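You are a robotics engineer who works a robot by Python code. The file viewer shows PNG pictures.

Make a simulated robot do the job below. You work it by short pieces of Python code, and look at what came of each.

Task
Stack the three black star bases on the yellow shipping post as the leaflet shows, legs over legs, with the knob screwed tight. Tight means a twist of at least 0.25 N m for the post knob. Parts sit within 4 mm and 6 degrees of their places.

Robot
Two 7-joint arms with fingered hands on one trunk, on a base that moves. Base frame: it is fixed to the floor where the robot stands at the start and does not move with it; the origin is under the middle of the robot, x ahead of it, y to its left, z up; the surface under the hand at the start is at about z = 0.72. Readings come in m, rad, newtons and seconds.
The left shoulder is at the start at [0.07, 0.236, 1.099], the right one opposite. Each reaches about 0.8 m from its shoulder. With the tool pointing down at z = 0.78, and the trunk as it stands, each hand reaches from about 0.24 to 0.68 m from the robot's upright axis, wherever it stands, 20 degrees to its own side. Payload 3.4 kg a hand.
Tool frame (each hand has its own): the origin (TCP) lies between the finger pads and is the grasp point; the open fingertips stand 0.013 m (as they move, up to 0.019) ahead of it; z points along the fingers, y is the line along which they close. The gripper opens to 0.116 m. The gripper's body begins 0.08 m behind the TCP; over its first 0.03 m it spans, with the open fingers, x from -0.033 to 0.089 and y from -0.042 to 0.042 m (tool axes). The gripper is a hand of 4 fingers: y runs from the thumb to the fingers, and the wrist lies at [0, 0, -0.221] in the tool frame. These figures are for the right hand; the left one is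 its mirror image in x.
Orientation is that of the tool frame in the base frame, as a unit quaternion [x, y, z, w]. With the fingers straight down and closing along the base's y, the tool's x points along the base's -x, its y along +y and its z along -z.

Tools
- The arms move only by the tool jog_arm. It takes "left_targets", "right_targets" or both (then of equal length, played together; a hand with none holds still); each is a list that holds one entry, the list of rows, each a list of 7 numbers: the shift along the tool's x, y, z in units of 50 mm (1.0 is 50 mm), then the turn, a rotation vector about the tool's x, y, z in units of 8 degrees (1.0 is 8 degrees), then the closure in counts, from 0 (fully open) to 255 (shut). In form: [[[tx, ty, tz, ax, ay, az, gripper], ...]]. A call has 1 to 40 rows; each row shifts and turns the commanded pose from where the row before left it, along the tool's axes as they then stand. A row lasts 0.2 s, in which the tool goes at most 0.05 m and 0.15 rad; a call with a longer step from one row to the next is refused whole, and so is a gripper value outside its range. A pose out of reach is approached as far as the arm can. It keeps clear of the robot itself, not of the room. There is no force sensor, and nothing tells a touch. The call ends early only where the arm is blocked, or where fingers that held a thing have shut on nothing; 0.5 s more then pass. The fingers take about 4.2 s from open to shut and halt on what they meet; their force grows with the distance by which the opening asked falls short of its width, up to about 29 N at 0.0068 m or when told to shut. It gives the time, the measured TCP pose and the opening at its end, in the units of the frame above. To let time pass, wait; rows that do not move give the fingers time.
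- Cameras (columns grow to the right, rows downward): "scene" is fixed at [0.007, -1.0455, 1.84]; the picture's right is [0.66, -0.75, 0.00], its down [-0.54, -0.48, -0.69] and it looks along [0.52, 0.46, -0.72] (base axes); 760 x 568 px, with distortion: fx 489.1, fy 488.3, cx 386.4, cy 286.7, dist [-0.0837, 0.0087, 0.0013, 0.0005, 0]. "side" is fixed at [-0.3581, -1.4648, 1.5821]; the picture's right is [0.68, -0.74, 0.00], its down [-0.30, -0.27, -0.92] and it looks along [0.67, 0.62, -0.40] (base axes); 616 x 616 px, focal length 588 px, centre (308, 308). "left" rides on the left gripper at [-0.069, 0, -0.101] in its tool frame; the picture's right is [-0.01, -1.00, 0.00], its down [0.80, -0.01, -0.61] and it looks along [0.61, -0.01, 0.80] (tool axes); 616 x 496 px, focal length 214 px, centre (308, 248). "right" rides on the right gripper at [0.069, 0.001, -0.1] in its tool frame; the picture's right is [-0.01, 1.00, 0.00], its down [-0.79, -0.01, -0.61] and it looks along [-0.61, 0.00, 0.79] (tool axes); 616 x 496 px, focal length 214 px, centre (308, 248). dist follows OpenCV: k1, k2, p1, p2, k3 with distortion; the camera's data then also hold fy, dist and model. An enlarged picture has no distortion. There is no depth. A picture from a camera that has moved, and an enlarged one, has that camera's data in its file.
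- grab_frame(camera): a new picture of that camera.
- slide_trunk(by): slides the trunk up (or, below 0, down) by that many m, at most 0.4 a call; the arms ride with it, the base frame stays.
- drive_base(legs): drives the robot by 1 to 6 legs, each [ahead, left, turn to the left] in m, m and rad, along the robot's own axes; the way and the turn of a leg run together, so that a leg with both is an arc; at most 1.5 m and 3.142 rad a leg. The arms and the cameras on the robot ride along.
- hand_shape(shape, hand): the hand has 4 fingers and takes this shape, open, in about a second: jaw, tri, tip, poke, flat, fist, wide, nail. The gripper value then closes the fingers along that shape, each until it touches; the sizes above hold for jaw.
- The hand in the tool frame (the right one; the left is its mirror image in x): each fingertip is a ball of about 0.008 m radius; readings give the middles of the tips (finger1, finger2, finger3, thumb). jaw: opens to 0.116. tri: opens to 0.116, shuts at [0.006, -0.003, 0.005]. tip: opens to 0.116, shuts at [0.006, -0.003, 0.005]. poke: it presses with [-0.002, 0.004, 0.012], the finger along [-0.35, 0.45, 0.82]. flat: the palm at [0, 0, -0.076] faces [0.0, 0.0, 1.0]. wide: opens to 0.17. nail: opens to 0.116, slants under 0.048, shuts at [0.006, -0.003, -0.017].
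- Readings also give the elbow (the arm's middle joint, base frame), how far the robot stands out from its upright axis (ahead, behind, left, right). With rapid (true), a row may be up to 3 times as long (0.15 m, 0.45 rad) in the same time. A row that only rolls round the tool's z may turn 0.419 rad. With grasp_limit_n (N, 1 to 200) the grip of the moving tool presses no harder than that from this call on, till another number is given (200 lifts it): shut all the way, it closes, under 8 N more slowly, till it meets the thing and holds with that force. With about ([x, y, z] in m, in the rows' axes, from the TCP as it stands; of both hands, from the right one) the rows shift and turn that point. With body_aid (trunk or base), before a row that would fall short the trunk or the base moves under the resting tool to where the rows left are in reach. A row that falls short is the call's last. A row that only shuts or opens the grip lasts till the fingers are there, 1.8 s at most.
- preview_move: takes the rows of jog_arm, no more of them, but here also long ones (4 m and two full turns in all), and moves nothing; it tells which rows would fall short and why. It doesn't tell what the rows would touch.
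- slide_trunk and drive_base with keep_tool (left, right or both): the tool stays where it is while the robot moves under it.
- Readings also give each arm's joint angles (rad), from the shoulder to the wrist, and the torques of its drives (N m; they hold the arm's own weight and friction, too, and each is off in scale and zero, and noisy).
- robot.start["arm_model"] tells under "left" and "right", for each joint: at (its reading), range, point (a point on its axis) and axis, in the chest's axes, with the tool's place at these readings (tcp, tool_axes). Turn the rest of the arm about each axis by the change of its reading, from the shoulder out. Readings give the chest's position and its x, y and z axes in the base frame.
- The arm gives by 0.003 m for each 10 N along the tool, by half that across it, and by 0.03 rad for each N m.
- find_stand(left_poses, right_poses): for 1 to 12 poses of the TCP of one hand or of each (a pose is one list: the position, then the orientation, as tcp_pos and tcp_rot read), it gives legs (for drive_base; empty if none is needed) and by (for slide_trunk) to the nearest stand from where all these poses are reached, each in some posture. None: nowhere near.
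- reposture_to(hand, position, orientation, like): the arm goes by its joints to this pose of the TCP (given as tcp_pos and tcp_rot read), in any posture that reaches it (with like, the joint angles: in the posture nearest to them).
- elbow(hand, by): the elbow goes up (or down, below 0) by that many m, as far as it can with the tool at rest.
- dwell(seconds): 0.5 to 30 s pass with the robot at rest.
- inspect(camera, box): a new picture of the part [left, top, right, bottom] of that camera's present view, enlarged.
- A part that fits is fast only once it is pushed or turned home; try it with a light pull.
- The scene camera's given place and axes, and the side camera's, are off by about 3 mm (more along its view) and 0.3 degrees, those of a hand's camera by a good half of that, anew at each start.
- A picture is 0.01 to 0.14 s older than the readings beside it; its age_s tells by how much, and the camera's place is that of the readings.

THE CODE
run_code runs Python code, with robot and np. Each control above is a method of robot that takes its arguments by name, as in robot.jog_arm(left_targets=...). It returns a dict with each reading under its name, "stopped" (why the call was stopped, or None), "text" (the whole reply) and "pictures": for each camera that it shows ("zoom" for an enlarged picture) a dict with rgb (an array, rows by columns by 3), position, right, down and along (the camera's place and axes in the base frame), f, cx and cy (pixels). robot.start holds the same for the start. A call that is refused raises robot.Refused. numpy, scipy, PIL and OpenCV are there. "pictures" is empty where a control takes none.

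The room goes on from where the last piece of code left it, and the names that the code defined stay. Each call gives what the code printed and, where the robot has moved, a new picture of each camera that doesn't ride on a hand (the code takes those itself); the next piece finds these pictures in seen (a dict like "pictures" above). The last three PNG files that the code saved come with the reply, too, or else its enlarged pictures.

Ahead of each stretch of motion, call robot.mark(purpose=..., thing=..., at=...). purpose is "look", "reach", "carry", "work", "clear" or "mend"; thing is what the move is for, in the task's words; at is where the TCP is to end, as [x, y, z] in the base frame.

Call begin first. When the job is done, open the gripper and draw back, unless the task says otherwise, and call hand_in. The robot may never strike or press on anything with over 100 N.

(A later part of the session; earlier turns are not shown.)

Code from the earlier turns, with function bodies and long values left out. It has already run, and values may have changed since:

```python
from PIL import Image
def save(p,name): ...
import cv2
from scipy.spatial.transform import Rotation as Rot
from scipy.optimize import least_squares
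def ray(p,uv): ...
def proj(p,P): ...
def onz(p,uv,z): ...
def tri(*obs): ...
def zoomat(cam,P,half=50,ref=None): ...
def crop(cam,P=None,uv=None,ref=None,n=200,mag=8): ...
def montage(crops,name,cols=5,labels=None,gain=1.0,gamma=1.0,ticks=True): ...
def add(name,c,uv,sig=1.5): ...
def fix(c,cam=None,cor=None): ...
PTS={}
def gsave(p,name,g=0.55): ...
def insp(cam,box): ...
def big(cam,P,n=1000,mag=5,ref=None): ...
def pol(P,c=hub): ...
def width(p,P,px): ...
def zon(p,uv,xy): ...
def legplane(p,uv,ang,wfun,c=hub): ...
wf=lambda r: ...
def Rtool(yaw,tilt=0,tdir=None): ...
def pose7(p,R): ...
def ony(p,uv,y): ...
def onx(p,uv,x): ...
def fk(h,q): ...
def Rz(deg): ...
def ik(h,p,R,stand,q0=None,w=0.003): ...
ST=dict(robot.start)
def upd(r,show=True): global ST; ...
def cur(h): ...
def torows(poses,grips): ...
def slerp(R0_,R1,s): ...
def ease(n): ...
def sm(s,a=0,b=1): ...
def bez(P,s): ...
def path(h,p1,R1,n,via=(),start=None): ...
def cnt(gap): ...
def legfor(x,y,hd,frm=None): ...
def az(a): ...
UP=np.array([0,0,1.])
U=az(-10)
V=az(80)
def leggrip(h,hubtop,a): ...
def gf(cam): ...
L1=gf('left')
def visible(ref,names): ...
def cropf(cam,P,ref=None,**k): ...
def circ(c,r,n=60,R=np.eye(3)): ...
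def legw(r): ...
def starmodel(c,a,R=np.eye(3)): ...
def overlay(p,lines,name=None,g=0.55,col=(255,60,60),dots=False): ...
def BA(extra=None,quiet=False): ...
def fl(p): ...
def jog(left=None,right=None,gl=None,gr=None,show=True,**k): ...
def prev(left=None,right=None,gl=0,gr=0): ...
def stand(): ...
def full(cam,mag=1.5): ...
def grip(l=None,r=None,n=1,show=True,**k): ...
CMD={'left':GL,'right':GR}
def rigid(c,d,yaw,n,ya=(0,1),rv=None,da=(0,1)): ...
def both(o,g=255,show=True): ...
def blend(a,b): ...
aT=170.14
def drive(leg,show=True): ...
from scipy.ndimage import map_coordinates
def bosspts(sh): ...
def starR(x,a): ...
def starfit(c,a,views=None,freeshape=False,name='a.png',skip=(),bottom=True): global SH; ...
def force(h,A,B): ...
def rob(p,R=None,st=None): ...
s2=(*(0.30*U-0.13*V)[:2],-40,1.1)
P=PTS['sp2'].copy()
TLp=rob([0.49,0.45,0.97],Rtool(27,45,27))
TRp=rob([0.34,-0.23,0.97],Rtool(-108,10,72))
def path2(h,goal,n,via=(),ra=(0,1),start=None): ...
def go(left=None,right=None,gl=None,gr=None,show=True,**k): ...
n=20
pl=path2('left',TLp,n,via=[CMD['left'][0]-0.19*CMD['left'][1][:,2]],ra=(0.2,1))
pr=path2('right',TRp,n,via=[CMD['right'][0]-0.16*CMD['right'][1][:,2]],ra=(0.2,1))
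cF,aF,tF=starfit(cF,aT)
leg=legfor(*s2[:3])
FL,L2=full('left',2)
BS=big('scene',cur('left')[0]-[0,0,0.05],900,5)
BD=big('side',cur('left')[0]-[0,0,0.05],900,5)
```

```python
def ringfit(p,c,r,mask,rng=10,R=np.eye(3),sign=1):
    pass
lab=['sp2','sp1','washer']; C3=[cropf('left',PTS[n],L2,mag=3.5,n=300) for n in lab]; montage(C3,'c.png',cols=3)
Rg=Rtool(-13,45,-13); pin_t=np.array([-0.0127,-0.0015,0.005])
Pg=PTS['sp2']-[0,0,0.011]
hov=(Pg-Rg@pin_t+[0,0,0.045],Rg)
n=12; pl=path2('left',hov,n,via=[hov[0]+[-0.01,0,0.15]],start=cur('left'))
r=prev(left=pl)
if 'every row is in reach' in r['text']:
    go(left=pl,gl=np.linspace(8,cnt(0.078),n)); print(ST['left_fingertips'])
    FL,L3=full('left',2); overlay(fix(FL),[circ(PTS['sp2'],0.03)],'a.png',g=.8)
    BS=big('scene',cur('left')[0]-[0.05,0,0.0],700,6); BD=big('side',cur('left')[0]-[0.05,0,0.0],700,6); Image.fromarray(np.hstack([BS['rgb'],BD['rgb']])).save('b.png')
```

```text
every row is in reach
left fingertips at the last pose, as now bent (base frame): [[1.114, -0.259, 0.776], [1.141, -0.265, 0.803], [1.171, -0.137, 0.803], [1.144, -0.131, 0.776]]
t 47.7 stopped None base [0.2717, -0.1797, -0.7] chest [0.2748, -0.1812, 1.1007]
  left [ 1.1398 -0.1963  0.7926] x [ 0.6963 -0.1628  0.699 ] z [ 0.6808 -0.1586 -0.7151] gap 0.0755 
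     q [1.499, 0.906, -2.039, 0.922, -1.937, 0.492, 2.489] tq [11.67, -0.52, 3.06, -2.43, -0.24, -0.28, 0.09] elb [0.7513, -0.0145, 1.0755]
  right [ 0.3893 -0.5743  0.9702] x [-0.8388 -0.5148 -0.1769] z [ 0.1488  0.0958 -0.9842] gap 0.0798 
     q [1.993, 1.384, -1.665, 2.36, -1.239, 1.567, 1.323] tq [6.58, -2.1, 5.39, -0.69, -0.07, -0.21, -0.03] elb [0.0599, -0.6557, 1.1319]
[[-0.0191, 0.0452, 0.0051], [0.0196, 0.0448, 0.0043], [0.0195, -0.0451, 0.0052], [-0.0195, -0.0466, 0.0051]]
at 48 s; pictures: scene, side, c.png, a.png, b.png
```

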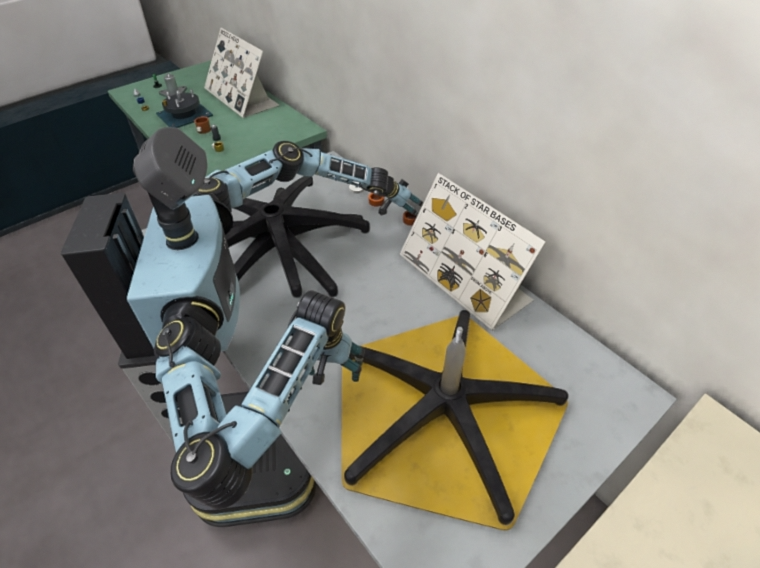

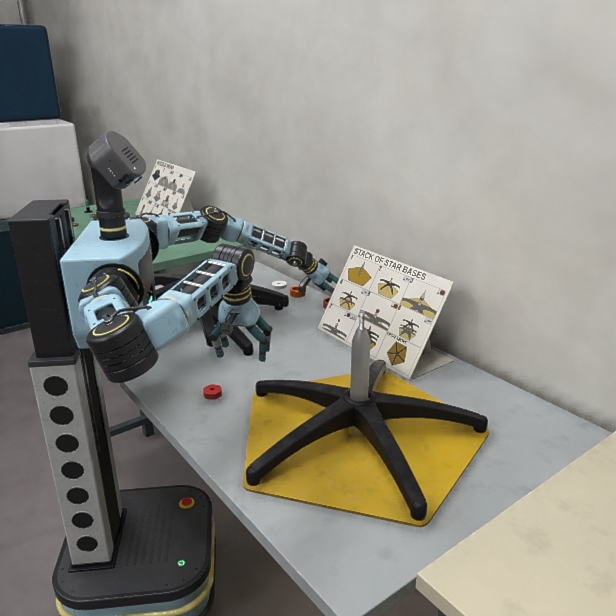

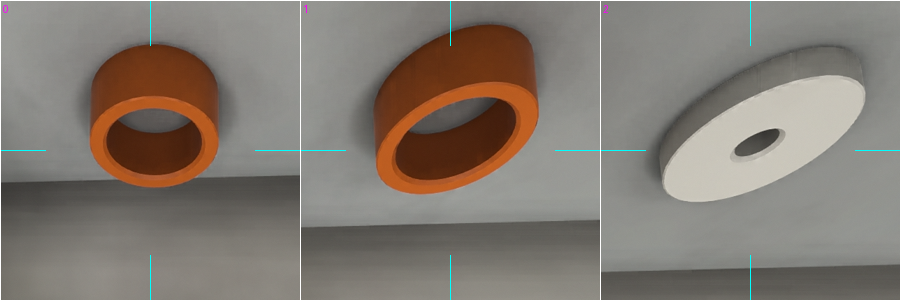

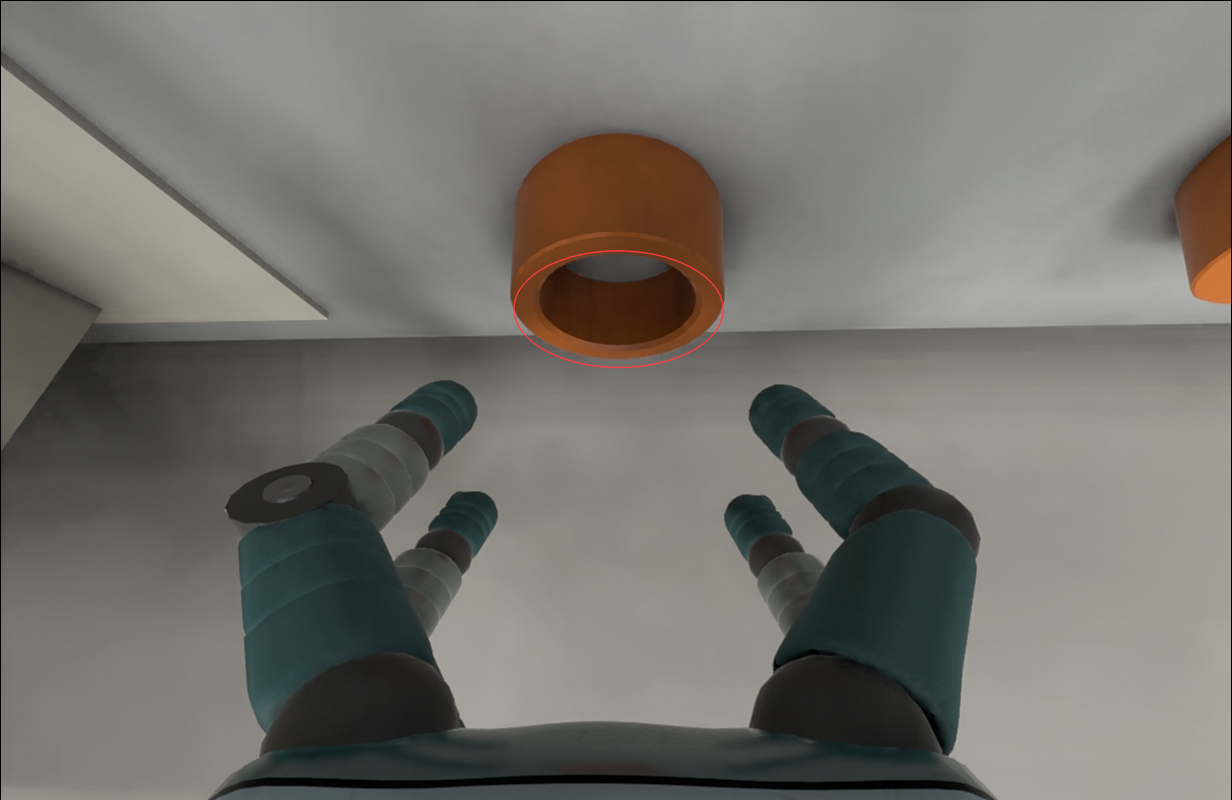

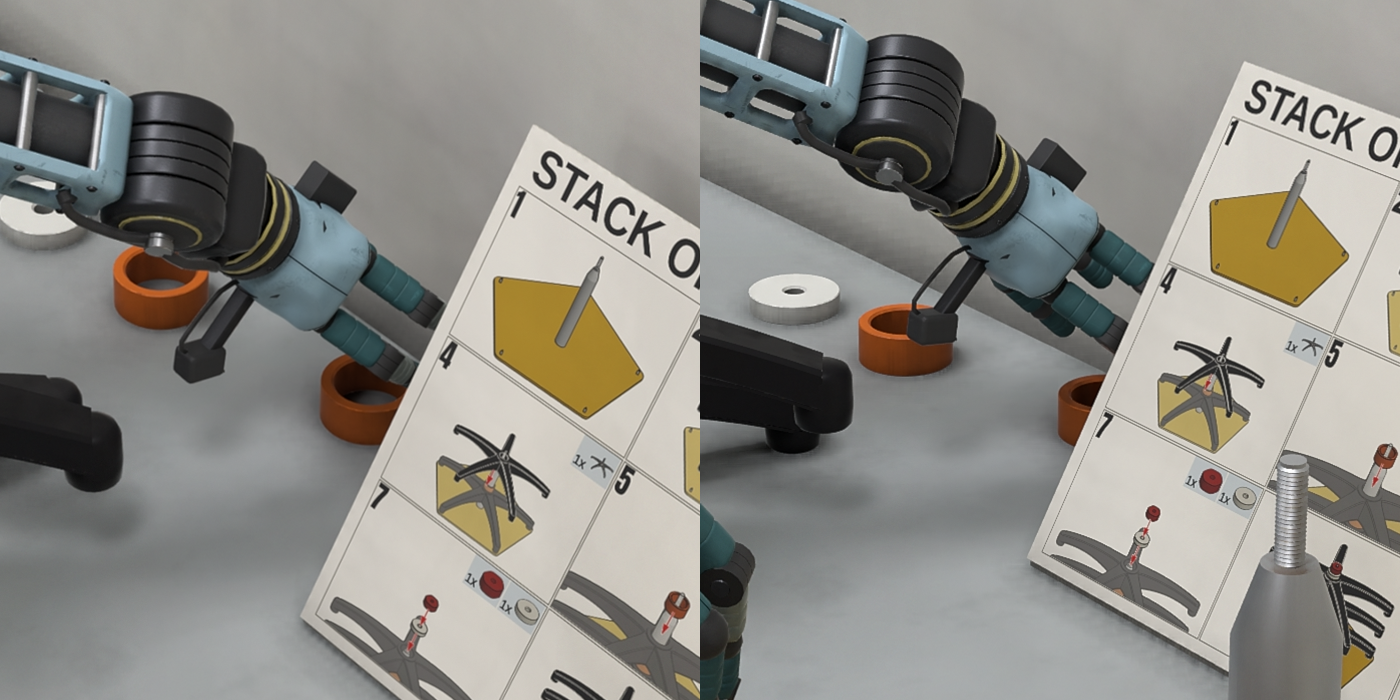

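```python
def orange(p):
    a=p['rgb'].astype(np.float32); return cv2.GaussianBlur((a[...,0]-a[...,1])/(a[...,0]+a[...,1]+20)*500,(0,0),0.8)
def cylpts(r,h,ch=0.001):
    return np.vstack([circ([0,0,0],r-ch,73),circ([0,0,-ch],r,73),circ([0,0,-h+ch],r,73),circ([0,0,-h],r-ch,73)])
def hullfit(views,c,model,sh0,feat,shsig,thr=50,tilt0=(0,0),tiltsig=1e-4,rngs=(30,14,6,4),name=None,possig=0.01,inmin=60):
    x=np.r_[0,0,0,tilt0,sh0]
    W=lambda x: model(*x[5:])@Rot.from_rotvec([x[3],x[4],0]).as_matrix().T+c+x[:3]
    G=[feat(p) for p in views]
    for rng in rngs:
        data=[]
        for p,g in zip(views,G):
            uv=proj(p,W(x)); hull=cv2.convexHull(uv.astype(np.float32))[:,0].astype(float); cen=hull.mean(0)
            H=np.vstack([hull,hull[:1]]); sl=np.r_[0,np.cumsum(np.linalg.norm(np.diff(H,axis=0),axis=1))]; E=[];N=[]
            for s_ in np.linspace(0,sl[-1],120,endpoint=False):
                i=np.searchsorted(sl,s_,side='right')-1; tg=(H[i+1]-H[i])/(sl[i+1]-sl[i]); q=H[i]+tg*(s_-sl[i]); n=np.array([tg[1],-tg[0]]); n*=np.sign(n@(q-cen))
                ts=np.arange(-rng-5,rng+5.01,0.5); pr=map_coordinates(g,[q[1]+ts*n[1],q[0]+ts*n[0]],order=1,mode='nearest'); gr=-np.gradient(pr); j=10+np.argmax(gr[10:-10])
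                if pr[j-8]>pr[j+8]+thr and pr[j-8]>inmin and 10<j<len(ts)-11: E.append(q+ts[j]*n);N.append(n)
            data.append((p,np.array(E),np.array(N)))
        def res(x):
            P=W(x); return np.concatenate([(proj(p,P)@N.T).max(0)-(E*N).sum(1) for p,E,N in data if len(E)]+[(x[5:]-sh0)/np.array(shsig),x[:3]/possig,(x[3:5]-tilt0)/tiltsig])
        s=least_squares(res,x,x_scale=0.001,loss='soft_l1'); x=s.x
    if name:
        ims=[]
        for p,E,N in data:
            im=(255*(p['rgb']/255.)**0.7).astype(np.uint8).copy(); cv2.polylines(im,[np.round(cv2.convexHull(proj(p,W(x)).astype(np.float32))*16).astype(np.int32)],True,(0,80,255),1,cv2.LINE_AA,4)
            for e in E: cv2.circle(im,(int(round(e[0])),int(round(e[1]))),1,(0,255,0),-1)
            ims.append(im)
        Image.fromarray(np.hstack(ims)).save(name)
    print('top centre',c+x[:3],'tilt deg',np.degrees(x[3:5]),'shape',x[5:],'med res %.2f'%np.median(np.abs(s.fun)),[len(d[1]) for d in data])
    return c+x[:3],np.r_[x[3:5],0],x[5:]
cr=cropf('left',PTS['sp2']-[0,0,0.012],L3,n=500,mag=3.5)
cS,_,shS=hullfit([fix(cr)],PTS['sp2'],cylpts,[0.03,0.025],orange,[1e-6,0.002],name='a.png')
add('sp2',cr,proj(fix(cr),cS),1.5)
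hullfit([cr],PTS['sp2'],cylpts,[0.03,0.025],orange,[1e-6,0.002])
for i,n in enumerate(lab[:2]):
    c_,_,_=hullfit([fix(C3[i])],PTS[n],cylpts,[0.03,0.025],orange,[1e-6,0.002],rngs=(14,6,4)); add(n,C3[i],proj(fix(C3[i]),c_),1.0)
add('washer',C3[2],(158,145),1.0)
s=BA()
hullfit([fix(cr),fix(C3[0]),fix(cropf('scene',PTS['sp2']-[0,0,0.012]))],PTS['sp2'],cylpts,[0.03,0.025],orange,[0.002,0.002])
```

```text
top centre [ 1.1309 -0.1937  0.7468] tilt deg [ 0.0001 -0.    ] shape [0.03   0.0267] med res 0.48 [104]
top centre [ 1.134  -0.1958  0.7471] tilt deg [ 0.0002 -0.0001] shape [0.03   0.0267] med res 0.47 [104]
top centre [ 1.1348 -0.1926  0.7464] tilt deg [-0. -0.] shape [0.03   0.0272] med res 0.04 [120]
top centre [ 1.1358 -0.0214  0.7469] tilt deg [0. 0.] shape [0.03   0.0267] med res 0.02 [120]
scene [ 0.0012 -0.001   0.0008  0.0009  0.0059  0.0018]
side [-0.0019  0.0018 -0.0018 -0.0005 -0.003   0.0001]
left [ 0.0013 -0.0006 -0.0025 -0.0001 -0.0004 -0.0025]
right [ 0.0012 -0.0005  0.0014  0.0006 -0.0001  0.0001]
left [0.4739 0.0746 1.2804] [ 0.0001  0.     -0.      0.0002  0.0004  0.0003]
left [0.6865 0.0845 1.2812] [ 0.0006  0.0001  0.     -0.0003  0.0006  0.0007]
left [0.7718 0.2579 1.116 ] [-0.0004 -0.0007 -0.0004  0.      0.0002 -0.0021]
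left [ 0.827  -0.1217  0.9908] [-0.0005 -0.0002 -0.0001  0.0007 -0.0016 -0.0001]
left [ 1.0221 -0.1705  0.8167] [ 0.0004  0.0007  0.0003 -0.0007  0.0003  0.0001]
right [ 0.2903 -0.3111  1.2126] [0.0002 0.     0.0003 0.0001 0.0004 0.0013]
right [ 0.4363 -0.2607  1.2119] [ 0.0001  0.0002 -0.0001  0.001   0.     -0.0004]
right [ 0.5562 -0.0808  1.135 ] [-0.0001 -0.0003 -0.0001 -0.0009 -0.0004 -0.0008]
hubA [0.7199 0.0546 0.9491] [0.0007 0.0007 0.0014]
knob [ 0.4615 -0.3502  0.744 ] [0.0008 0.0008 0.0015]
pin1 [ 0.5491 -0.4503  0.7449] [0.0008 0.0008 0.0015]
pin2 [ 0.2977 -0.6942  0.7449] [0.0011 0.0012 0.0015]
pin3 [ 0.4521 -1.0088  0.7449] [0.0013 0.0016 0.0015]
pin4 [ 0.7989 -0.9591  0.7449] [0.0013 0.0015 0.0015]
pin5 [ 0.8588 -0.6138  0.7448] [0.0011 0.001  0.0015]
sp1 [ 1.1357 -0.0231  0.7471] [0.0014 0.0008 0.0016]
sp2 [ 1.1331 -0.194   0.7471] [0.0013 0.0007 0.0016]
top [ 0.5913 -0.7453  1.0492] [0.001  0.0012 0.0013]
washer [1.1475 0.0899 0.7347] [0.0013 0.0008 0.0017]
pent [ 0.5913 -0.7452  0.7449  0.298   1.713 ] 98.14715169872699 [0.001  0.0012 0.0015 0.0005 0.0012] cost 30.26025151062291 88
top centre [ 1.1332 -0.1945  0.7459] tilt deg [-0.0006  0.0002] shape [0.0304 0.0268] med res 0.83 [103, 67, 52]
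at 48 s; pictures: a.png
```

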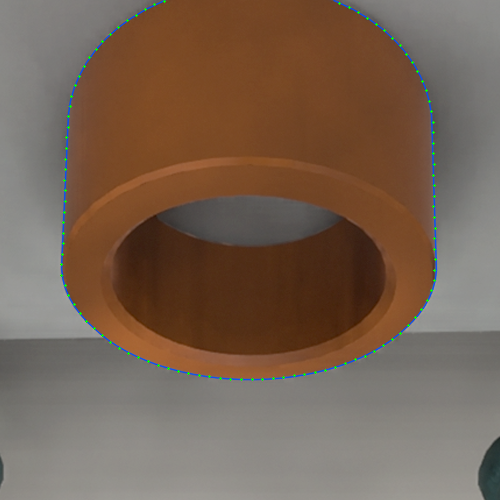

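```python
post=PTS['top']
Rg=Rtool(-13,53,-13); pin_t=np.array([-0.0193,-0.0004,0.005])
Pg=np.array([1.1333,-0.1947,0.736])
pl=path2('left',(Pg-Rg@pin_t,Rg),6,ra=(0,0.8),start=cur('left')); r=prev(left=pl)
if 'every row is in reach' in r['text']:
    go(left=pl,gl=cnt(0.078))
    FL,L3=full('left',2); overlay(fix(FL),[circ(PTS['sp2'],0.03)],'a.png',g=.8)
    cr=cropf('left',PTS['sp2']-[0,0,0.012],L3,n=600,mag=3.5)
    cS,_,_=hullfit([fix(cr)],PTS['sp2'],cylpts,[0.03,0.0268],orange,[1e-6,1e-6],name='c.png')
    p,R=cur('left'); print('ring mid-pinch in tool',R.T@(cS-[0,0,0.011]-p),'tips',[p+R@t for t in np.array(ST['left_fingertips'])[[0,3]]])
    BS=big('scene',cur('left')[0]-[0.09,0,-0.03],700,6); BD=big('side',cur('left')[0]-[0.09,0,-0.03],700,6); Image.fromarray(np.hstack([BS['rgb'],BD['rgb']])).save('b.png')
```

```text
every row is in reach
left fingertips at the last pose, as now bent (base frame): [[1.123, -0.24, 0.737], [1.145, -0.245, 0.768], [1.165, -0.156, 0.768], [1.143, -0.151, 0.737]]
t 49.4 stopped None base [0.2717, -0.1797, -0.7] chest [0.2741, -0.1819, 1.0988]
  left [ 1.1399 -0.1969  0.7552] x [ 0.5798 -0.1328  0.8039] z [ 0.7829 -0.1826 -0.5948] gap 0.0777 
     q [1.293, 0.902, -1.895, 0.923, -2.564, 0.396, 3.028] tq [10.71, 2.06, 3.39, -1.88, -0.23, 0.01, 0.07] elb [0.7451, -0.0077, 1.0397]
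  right [ 0.3893 -0.5743  0.9702] x [-0.8391 -0.515  -0.1751] z [ 0.1469  0.0953 -0.9845] gap 0.0798 
     q [1.995, 1.382, -1.663, 2.358, -1.236, 1.571, 1.323] tq [6.63, -1.99, 5.4, -0.59, -0.08, -0.23, -0.03] elb [0.0598, -0.6558, 1.1306]
top centre [ 1.1345 -0.1937  0.7474] tilt deg [0.0017 0.0026] shape [0.03   0.0268] med res 0.51 [120]
ring mid-pinch in tool [-0.0187 -0.0019  0.0063] tips [array([ 1.122 , -0.2412,  0.7374]), array([ 1.1431, -0.1498,  0.7364])]
at 49 s; pictures: scene, side, a.png, c.png, b.png
```

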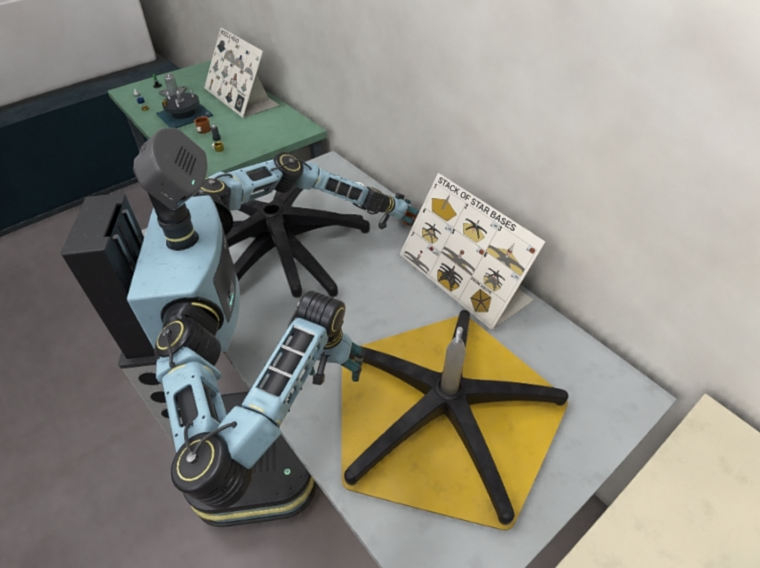

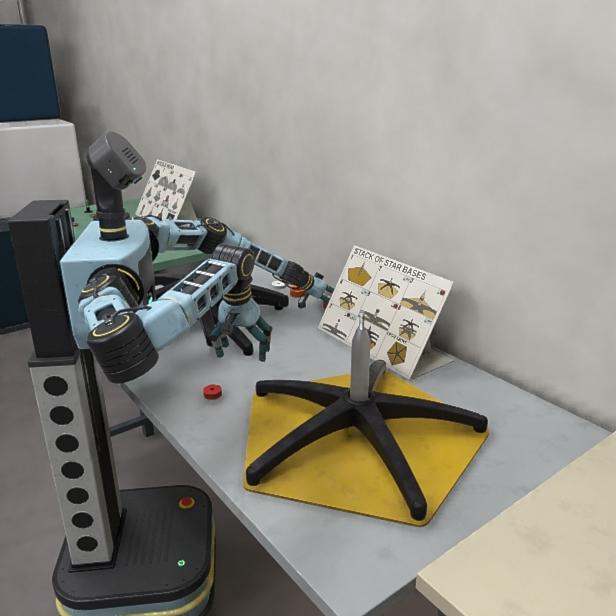

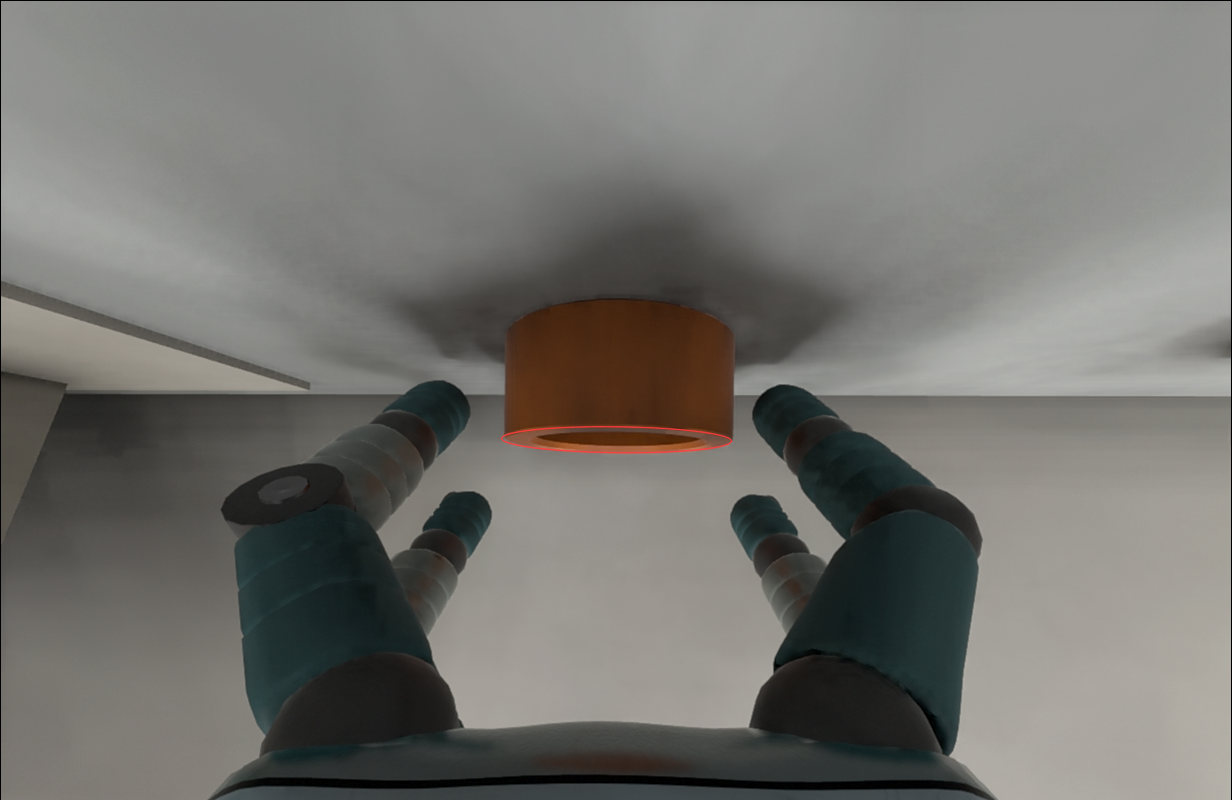

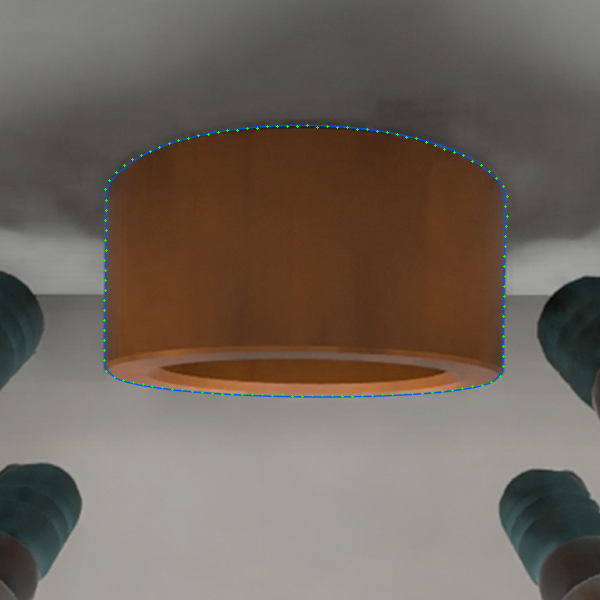

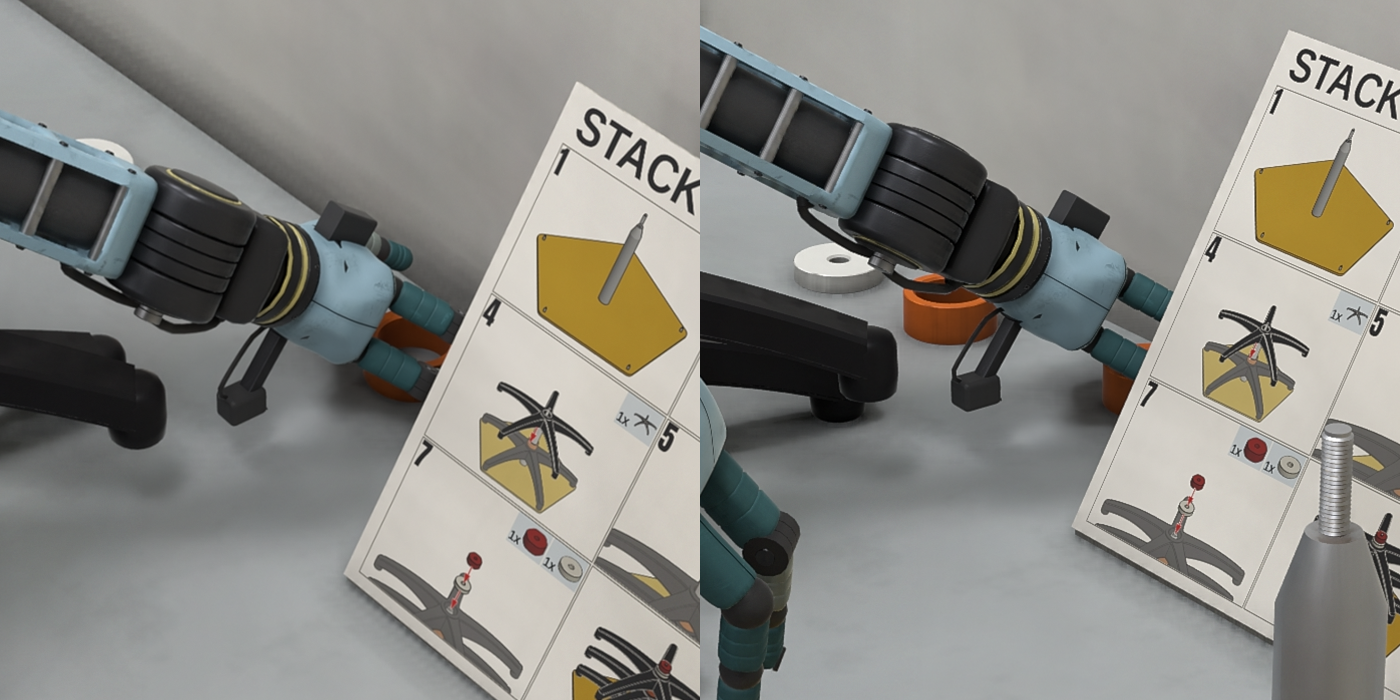

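```python
gS=cnt(0.054)
grip(l=gS,show=False); print(ST['left_finger_gap'],ST['left_fingertips'])
def heldring(c0,name='c.png',rngs=(30,14,6,4)):
    L=gf('left'); cr=cropf('left',c0-[0,0,0.012],L,n=600,mag=3.5)
    c_,t_,_=hullfit([fix(cr)],c0,cylpts,[0.03,0.0268],orange,[1e-6,1e-6],name=name,tiltsig=0.1,rngs=rngs)
    p,R=cur('left'); print('ring top in tool',R.T@(c_-p)); return c_,t_,R.T@(c_-p)
cS,tS,ring_t=heldring(cS)
```

```text
0.0488 [[-0.0192, 0.0361, 0.0044], [0.0189, 0.0247, 0.003], [0.0199, -0.0252, 0.0033], [-0.0193, -0.0332, 0.0039]]
top centre [ 1.1327 -0.1962  0.7479] tilt deg [0.1079 0.68  ] shape [0.03   0.0268] med res 0.62 [115]
ring top in tool [-0.0099  0.001  -0.0015]
at 51 s; pictures: scene, side, c.png
```

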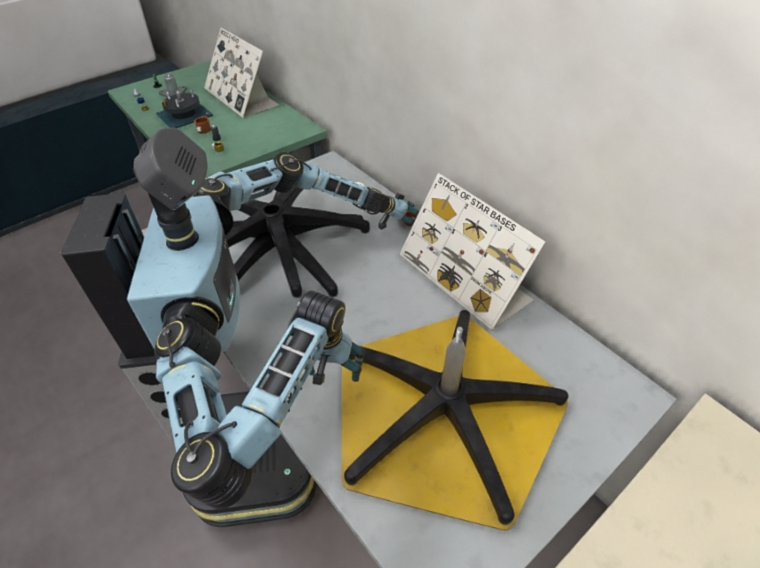

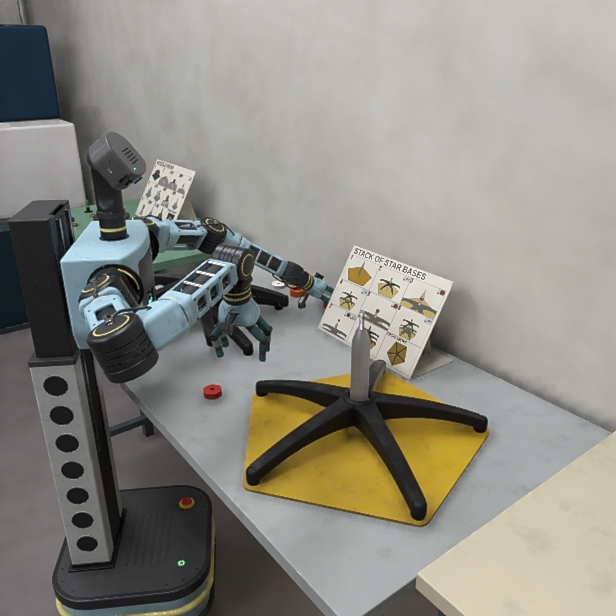

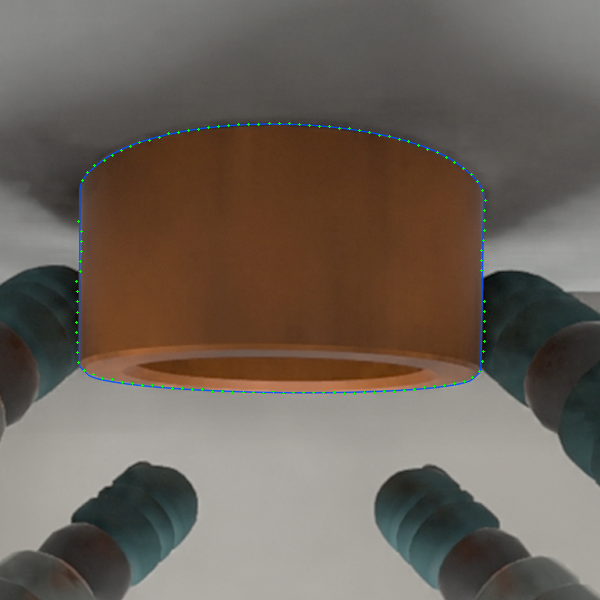

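```python
def uvz(u,v,z): return u*U+v*V+z*UP
pc,Rc=rob([0.66,0.10,1.10],Rtool(-10,53,-10))   # ring top centre
goal=(pc-Rc@ring_t,Rc)
n=16; pl=path2('left',goal,n,via=[uvz(1.13,0.01,0.98),uvz(0.97,0.0,1.12)],ra=(0.35,1))
r=prev(left=pl,gl=gS)
robot.mark(purpose='carry',thing='first orange spacer',at=fl(np.r_[post[:2],0.86]-Rtool(-60,53,-60)@ring_t))
if 'every row is in reach' in r['text']:
    go(left=pl,gl=gS); print(ST['left_fingertips'])
    p,R=cur('left'); cS,tS,ring_t=heldring(p+R@ring_t)
```

```text
every row is in reach
left fingertips at the last pose, as now bent (base frame): [[0.813, -0.553, 1.088], [0.835, -0.562, 1.119], [0.873, -0.53, 1.12], [0.866, -0.508, 1.089]]
Traceback (most recent call last):
  File "code37", line 9, in <module>
    go(left=pl,gl=gS); print(ST['left_fingertips'])
    ~~^^^^^^^^^^^^^^^
  File "code31", line 3, in go
    r=jog(left=left,right=right,gl=gl,gr=gr,show=show,**k)
  File "code17", line 8, in jog
    return upd(robot.jog_arm(**a,**k),show)
               ~~~~~~~~~~~~~^^^^^^^^^
Refused: row 6 steps farther than a row can; nothing moved
at 51 s; pictures: scene, side
```

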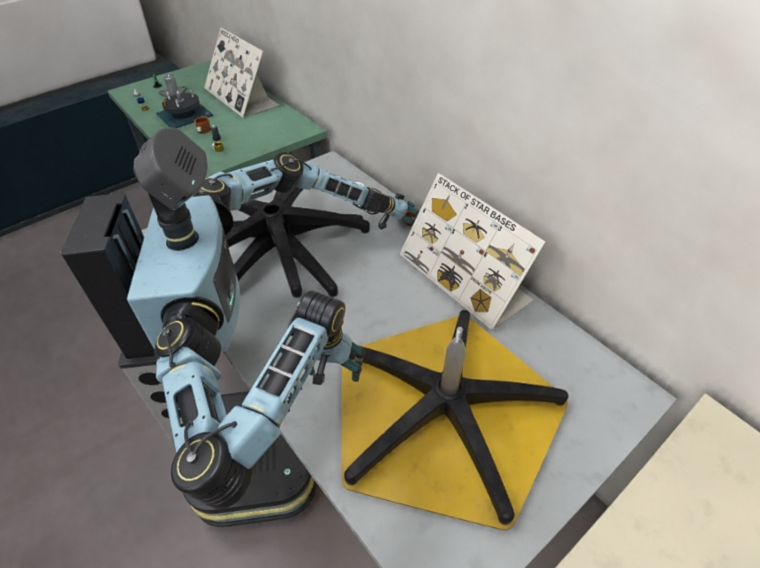

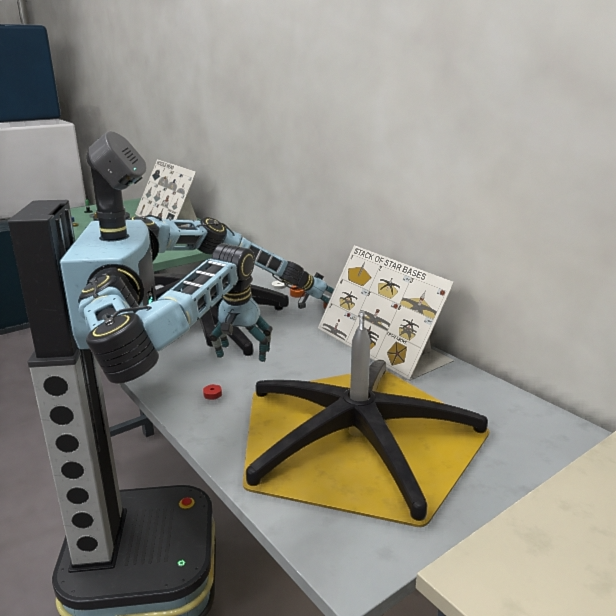

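```python
def okrows(ps,lim=0.95):
    a=np.array(torows(ps,0)); return np.linalg.norm(a[:,:3],axis=1).max()<lim and np.linalg.norm(a[:,3:6],axis=1).max()<lim*1.07
def auto(f,n):
    while n<40:
        ps=f(n)
        if all(okrows(p) for p in (ps if isinstance(ps,tuple) else (ps,))): break
        n+=1
    return ps
pl=auto(lambda n:path2('left',goal,n,via=[uvz(1.13,0.01,0.98),uvz(0.97,0.0,1.12)],ra=(0.35,1)),16); print(len(pl))
go(left=pl,gl=gS); print(ST['left_fingertips'])
p,R=cur('left'); cS,tS,ring_t=heldring(p+R@ring_t)
```

```text
22
t 56.3 stopped None base [0.2717, -0.1797, -0.7] chest [0.2744, -0.1831, 1.1008]
  left [ 0.8457 -0.5353  1.1072] x [ 0.3776 -0.4591  0.8041] z [ 0.5189 -0.6144 -0.5944] gap 0.0533 
     q [1.784, 0.567, -1.428, 1.539, -2.094, 1.194, 2.445] tq [12.23, -0.51, 5.3, -1.03, -0.46, -0.47, 0.03] elb [0.7402, -0.1031, 1.1594]
  right [ 0.3891 -0.5746  0.9712] x [-0.8388 -0.5148 -0.1769] z [ 0.1488  0.0958 -0.9842] gap 0.0798 
     q [2.005, 1.384, -1.679, 2.36, -1.237, 1.566, 1.321] tq [6.88, -1.8, 5.44, -0.53, -0.07, -0.21, -0.01] elb [0.0613, -0.6545, 1.1286]
[[-0.0193, 0.0372, 0.0047], [0.0191, 0.0335, 0.0051], [0.0186, -0.0338, 0.0056], [-0.0184, -0.0353, 0.0045]]
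top centre [ 0.8427 -0.5301  1.0991] tilt deg [ 0.5764 -0.3764] shape [0.03   0.0268] med res 0.35 [118]
ring top in tool [-0.01  -0.001  0.   ]
at 56 s; pictures: scene, side, c.png
```

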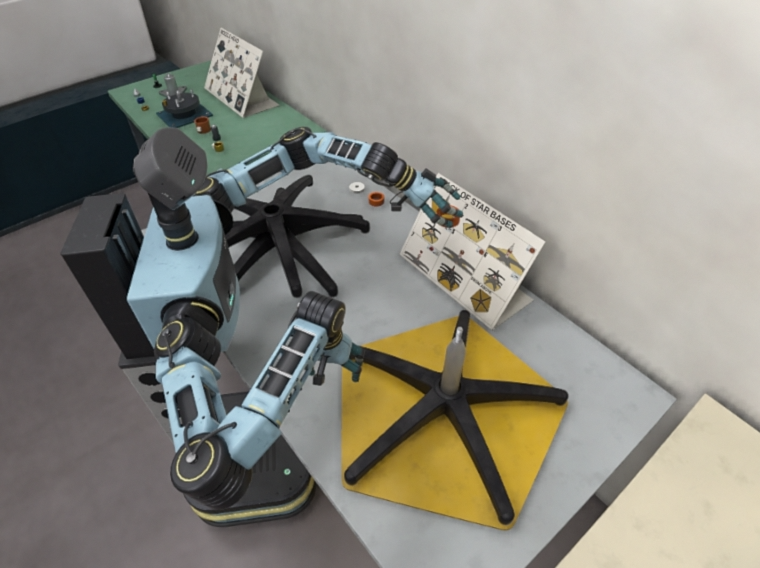

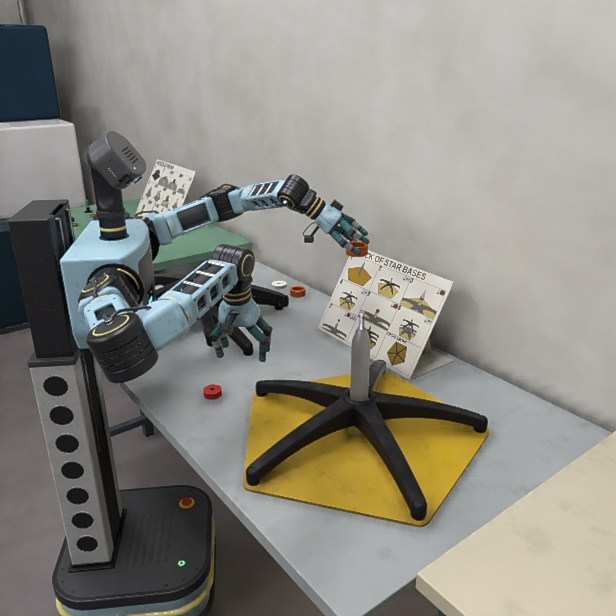

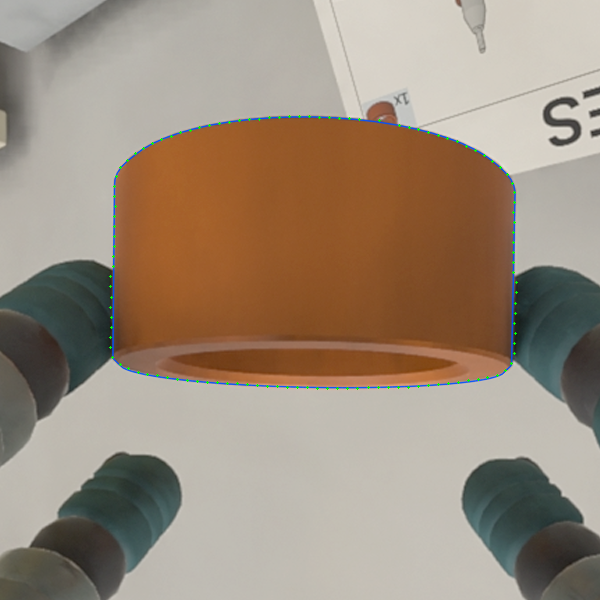

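```python
def drive_point(Pnow,Pgoal,hd):
    x,y,h0=ST['robot x, y, heading']; rel=Rz(np.degrees(h0)).T@(np.r_[Pnow[:2],0]-[x,y,0]); g=np.r_[Pgoal[:2],0]-Rz(hd)@rel
    print('stand u,v',g@U,g@V); return drive(legfor(g[0],g[1],hd))
Q,t=drive_point(cS,post,-50)
p,R=cur('left'); cS,tS,ring_t=heldring(p+R@ring_t)
def fixedring(c0,name='a.png'):
    vs=[fix(cropf(cam,c0-[0,0,0.013],n=400,mag=8)) for cam in('scene','side')]
    return hullfit(vs,c0,cylpts,[0.03,0.0268],orange,[1e-3,1e-6],name=name,tiltsig=0.1,rngs=(14,6,4))[:2]
cS2,tS2=fixedring(cS); print('post',post)
```

```text
stand u,v 0.14013225264735488 -0.2819214804670075
t 58.8 stopped None base [0.0883, -0.3007, -0.88] chest [0.0898, -0.3059, 1.1012]
  left [ 0.5905 -0.7535  1.1064] x [ 0.2912 -0.5188  0.8038] z [ 0.4034 -0.6953 -0.5949] gap 0.0533 
     q [1.784, 0.567, -1.428, 1.539, -2.094, 1.194, 2.445] tq [12.32, -0.51, 5.45, -1.02, -0.46, -0.43, 0.06] elb [0.5607, -0.3082, 1.1579]
  right [ 0.1327 -0.7115  0.97  ] x [-0.9172 -0.3569 -0.1773] z [ 0.1633  0.0692 -0.9841] gap 0.0798 
     q [2.005, 1.384, -1.679, 2.36, -1.237, 1.566, 1.321] tq [6.88, -2.03, 5.46, -0.48, -0.05, -0.18, 0.0] elb [-0.203, -0.7323, 1.1301]
turn [-10.3132 -10.0894 -10.2633 -10.2194]
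top centre [ 0.5859 -0.7486  1.0989] tilt deg [ 0.5134 -0.3887] shape [0.03   0.0268] med res 0.32 [119]
ring top in tool [-0.0099  0.0016 -0.0008]
top centre [ 0.5847 -0.7484  1.1003] tilt deg [-0.734   0.0504] shape [0.03   0.0268] med res 0.68 [62, 82]
post [ 0.5913 -0.7453  1.0492]
at 59 s; pictures: scene, side, c.png, a.png
```

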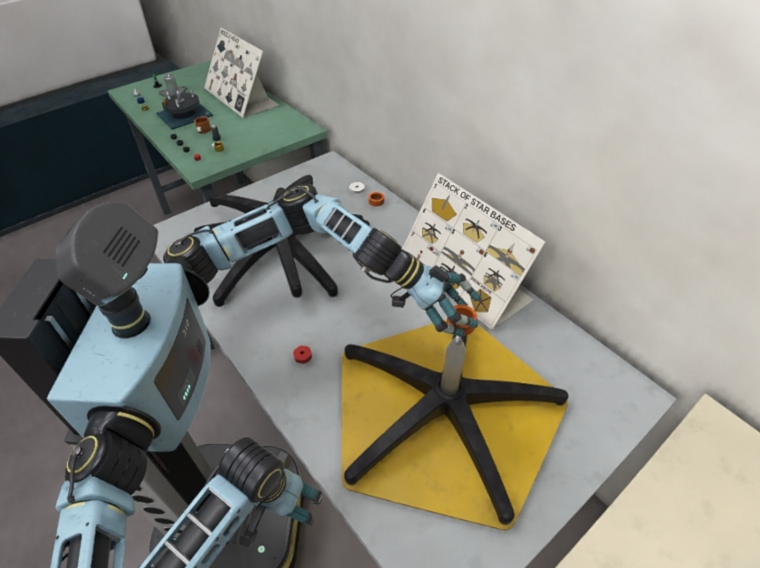

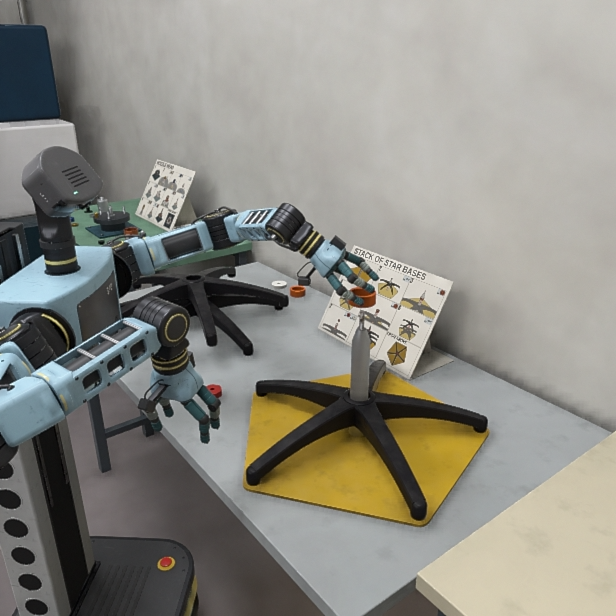

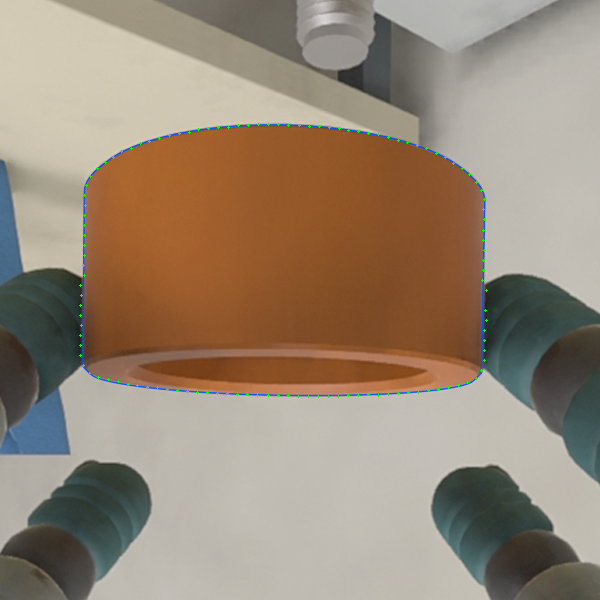

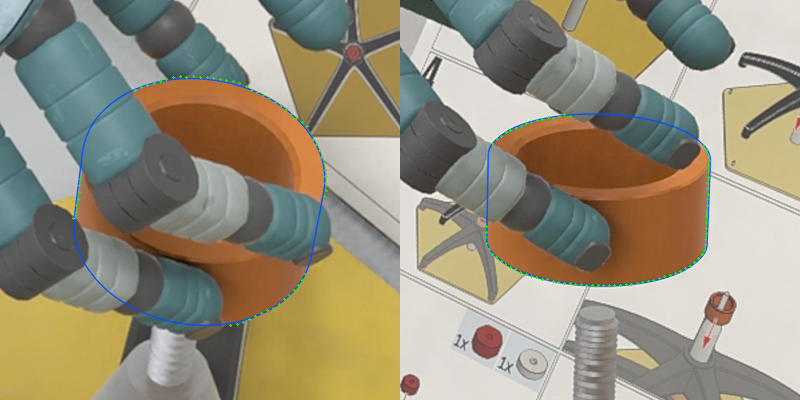

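```python
def shift(h,d,n,xy=(0,0.4),rv=None,about=None):
    p,R=CMD[h]; d=np.array(d,float); c=p if about is None else np.array(about); out=[]
    for t in np.arange(n+1)/n:
        Q=Rot.from_rotvec((np.zeros(3) if rv is None else np.array(rv))*sm(t,*xy)).as_matrix()
        out.append((c+Q@(p-c)+np.r_[d[:2]*sm(t,*xy),d[2]*sm(t)],Q@R))
    return out
cm=(cS+cS2)/2; tg=np.r_[post[:2],1.015]
prev(left=shift('left',np.r_[post[:2],0.86]-cm,20),gl=gS)
go(left=shift('left',tg-cm,8),gl=gS)
cS,tS,ring_t=heldring(tg); cS2,tS2=fixedring(cS); print('post',post)
```

```text
every row is in reach
left fingertips at the last pose, as now bent (base frame): [[0.562, -0.765, 0.849], [0.576, -0.783, 0.88], [0.635, -0.75, 0.88], [0.625, -0.73, 0.849]]
t 60.7 stopped None base [0.0883, -0.3007, -0.88] chest [0.0895, -0.306, 1.1012]
  left [ 0.5965 -0.7516  1.0212] x [ 0.2912 -0.5188  0.8038] z [ 0.4034 -0.6953 -0.5949] gap 0.0533 
     q [1.63, 0.628, -1.482, 1.634, -2.258, 1.089, 2.552] tq [11.92, -1.2, 5.5, -0.8, -0.53, -0.4, 0.07] elb [0.57, -0.3004, 1.1166]
  right [ 0.1325 -0.7116  0.97  ] x [-0.9172 -0.3569 -0.1773] z [ 0.1633  0.0692 -0.9841] gap 0.0798 
     q [2.005, 1.384, -1.679, 2.36, -1.237, 1.566, 1.321] tq [6.7, -1.99, 5.46, -0.53, -0.08, -0.21, -0.02] elb [-0.203, -0.7323, 1.1301]
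top centre [ 0.5927 -0.7471  1.0148] tilt deg [ 0.3999 -0.5778] shape [0.03   0.0268] med res 0.38 [110]
ring top in tool [-0.0086  0.0011 -0.0009]
top centre [ 0.591  -0.7463  1.0164] tilt deg [-0.619  -0.7539] shape [0.0299 0.0268] med res 0.45 [58, 79]
post [ 0.5913 -0.7453  1.0492]
at 61 s; pictures: scene, side, c.png, a.png
```

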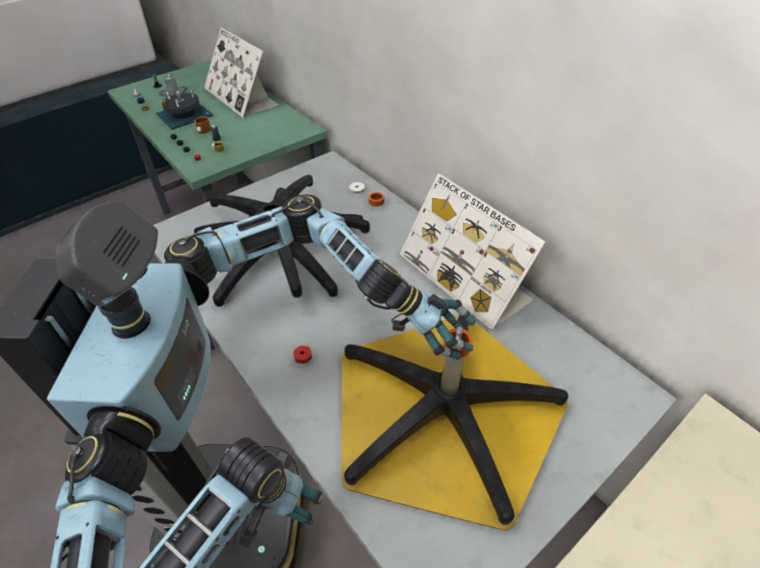

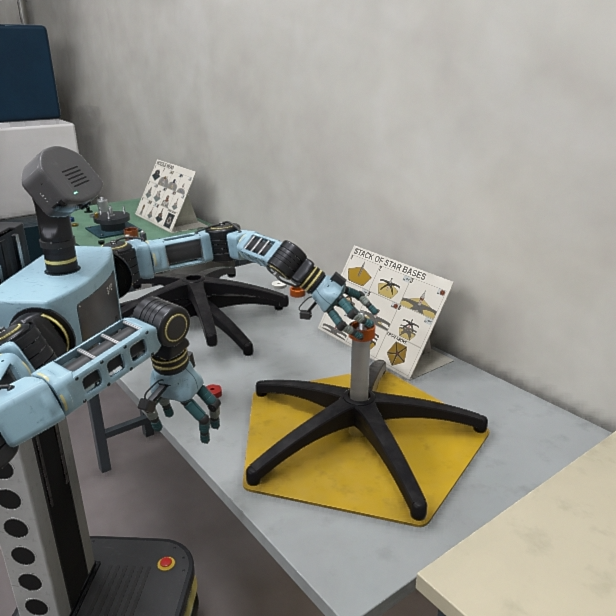

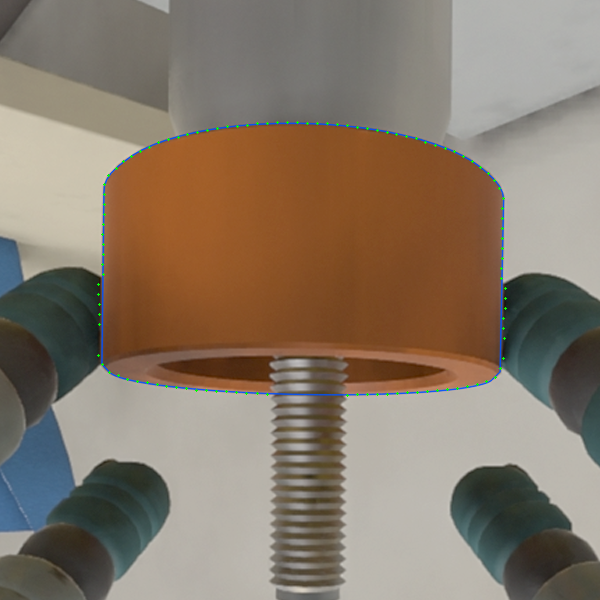

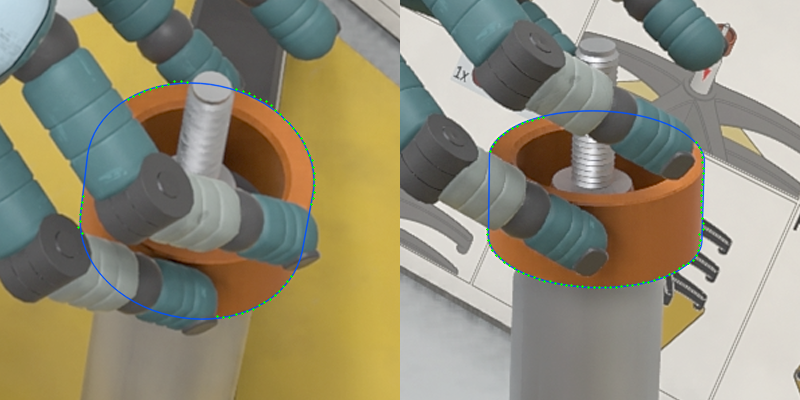

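```python
A=dict(ST)
go(left=shift('left',[0.0006,0.0012,0.8605-1.0158],15,xy=(0,0.15)),gl=gS); print(force('left',A,ST))
p,R=cur('left'); cS,tS,ring_t=heldring(p+R@ring_t); cS2,tS2=fixedring(cS)
```

```text
t 64.1 stopped None base [0.0883, -0.3007, -0.88] chest [0.0897, -0.3044, 1.1001]
  left [ 0.5982 -0.7514  0.8655] x [ 0.2906 -0.5186  0.8041] z [ 0.399  -0.6982 -0.5944] gap 0.0532 
     q [1.365, 0.616, -1.609, 1.588, -2.609, 0.883, 2.768] tq [11.9, -0.51, 5.29, -0.25, -0.37, -0.14, -0.02] elb [0.5681, -0.2993, 1.0525]
  right [ 0.1322 -0.7116  0.97  ] x [-0.9172 -0.3569 -0.1773] z [ 0.1633  0.0692 -0.9841] gap 0.0798 
     q [2.005, 1.384, -1.679, 2.36, -1.239, 1.564, 1.321] tq [6.54, -2.05, 5.41, -0.62, -0.08, -0.21, -0.02] elb [-0.203, -0.7323, 1.1301]
[-1.03  5.07  1.72 -0.01  0.06 -0.23]
top centre [ 0.5931 -0.7447  0.8588] tilt deg [1.4024 0.649 ] shape [0.03   0.0268] med res 0.46 [89]
ring top in tool [-0.0103  0.0012 -0.0027]
top centre [ 0.5923 -0.7453  0.8603] tilt deg [ 0.1001 -0.15  ] shape [0.0303 0.0268] med res 0.51 [36, 76]
at 64 s; pictures: scene, side, c.png, a.png
```

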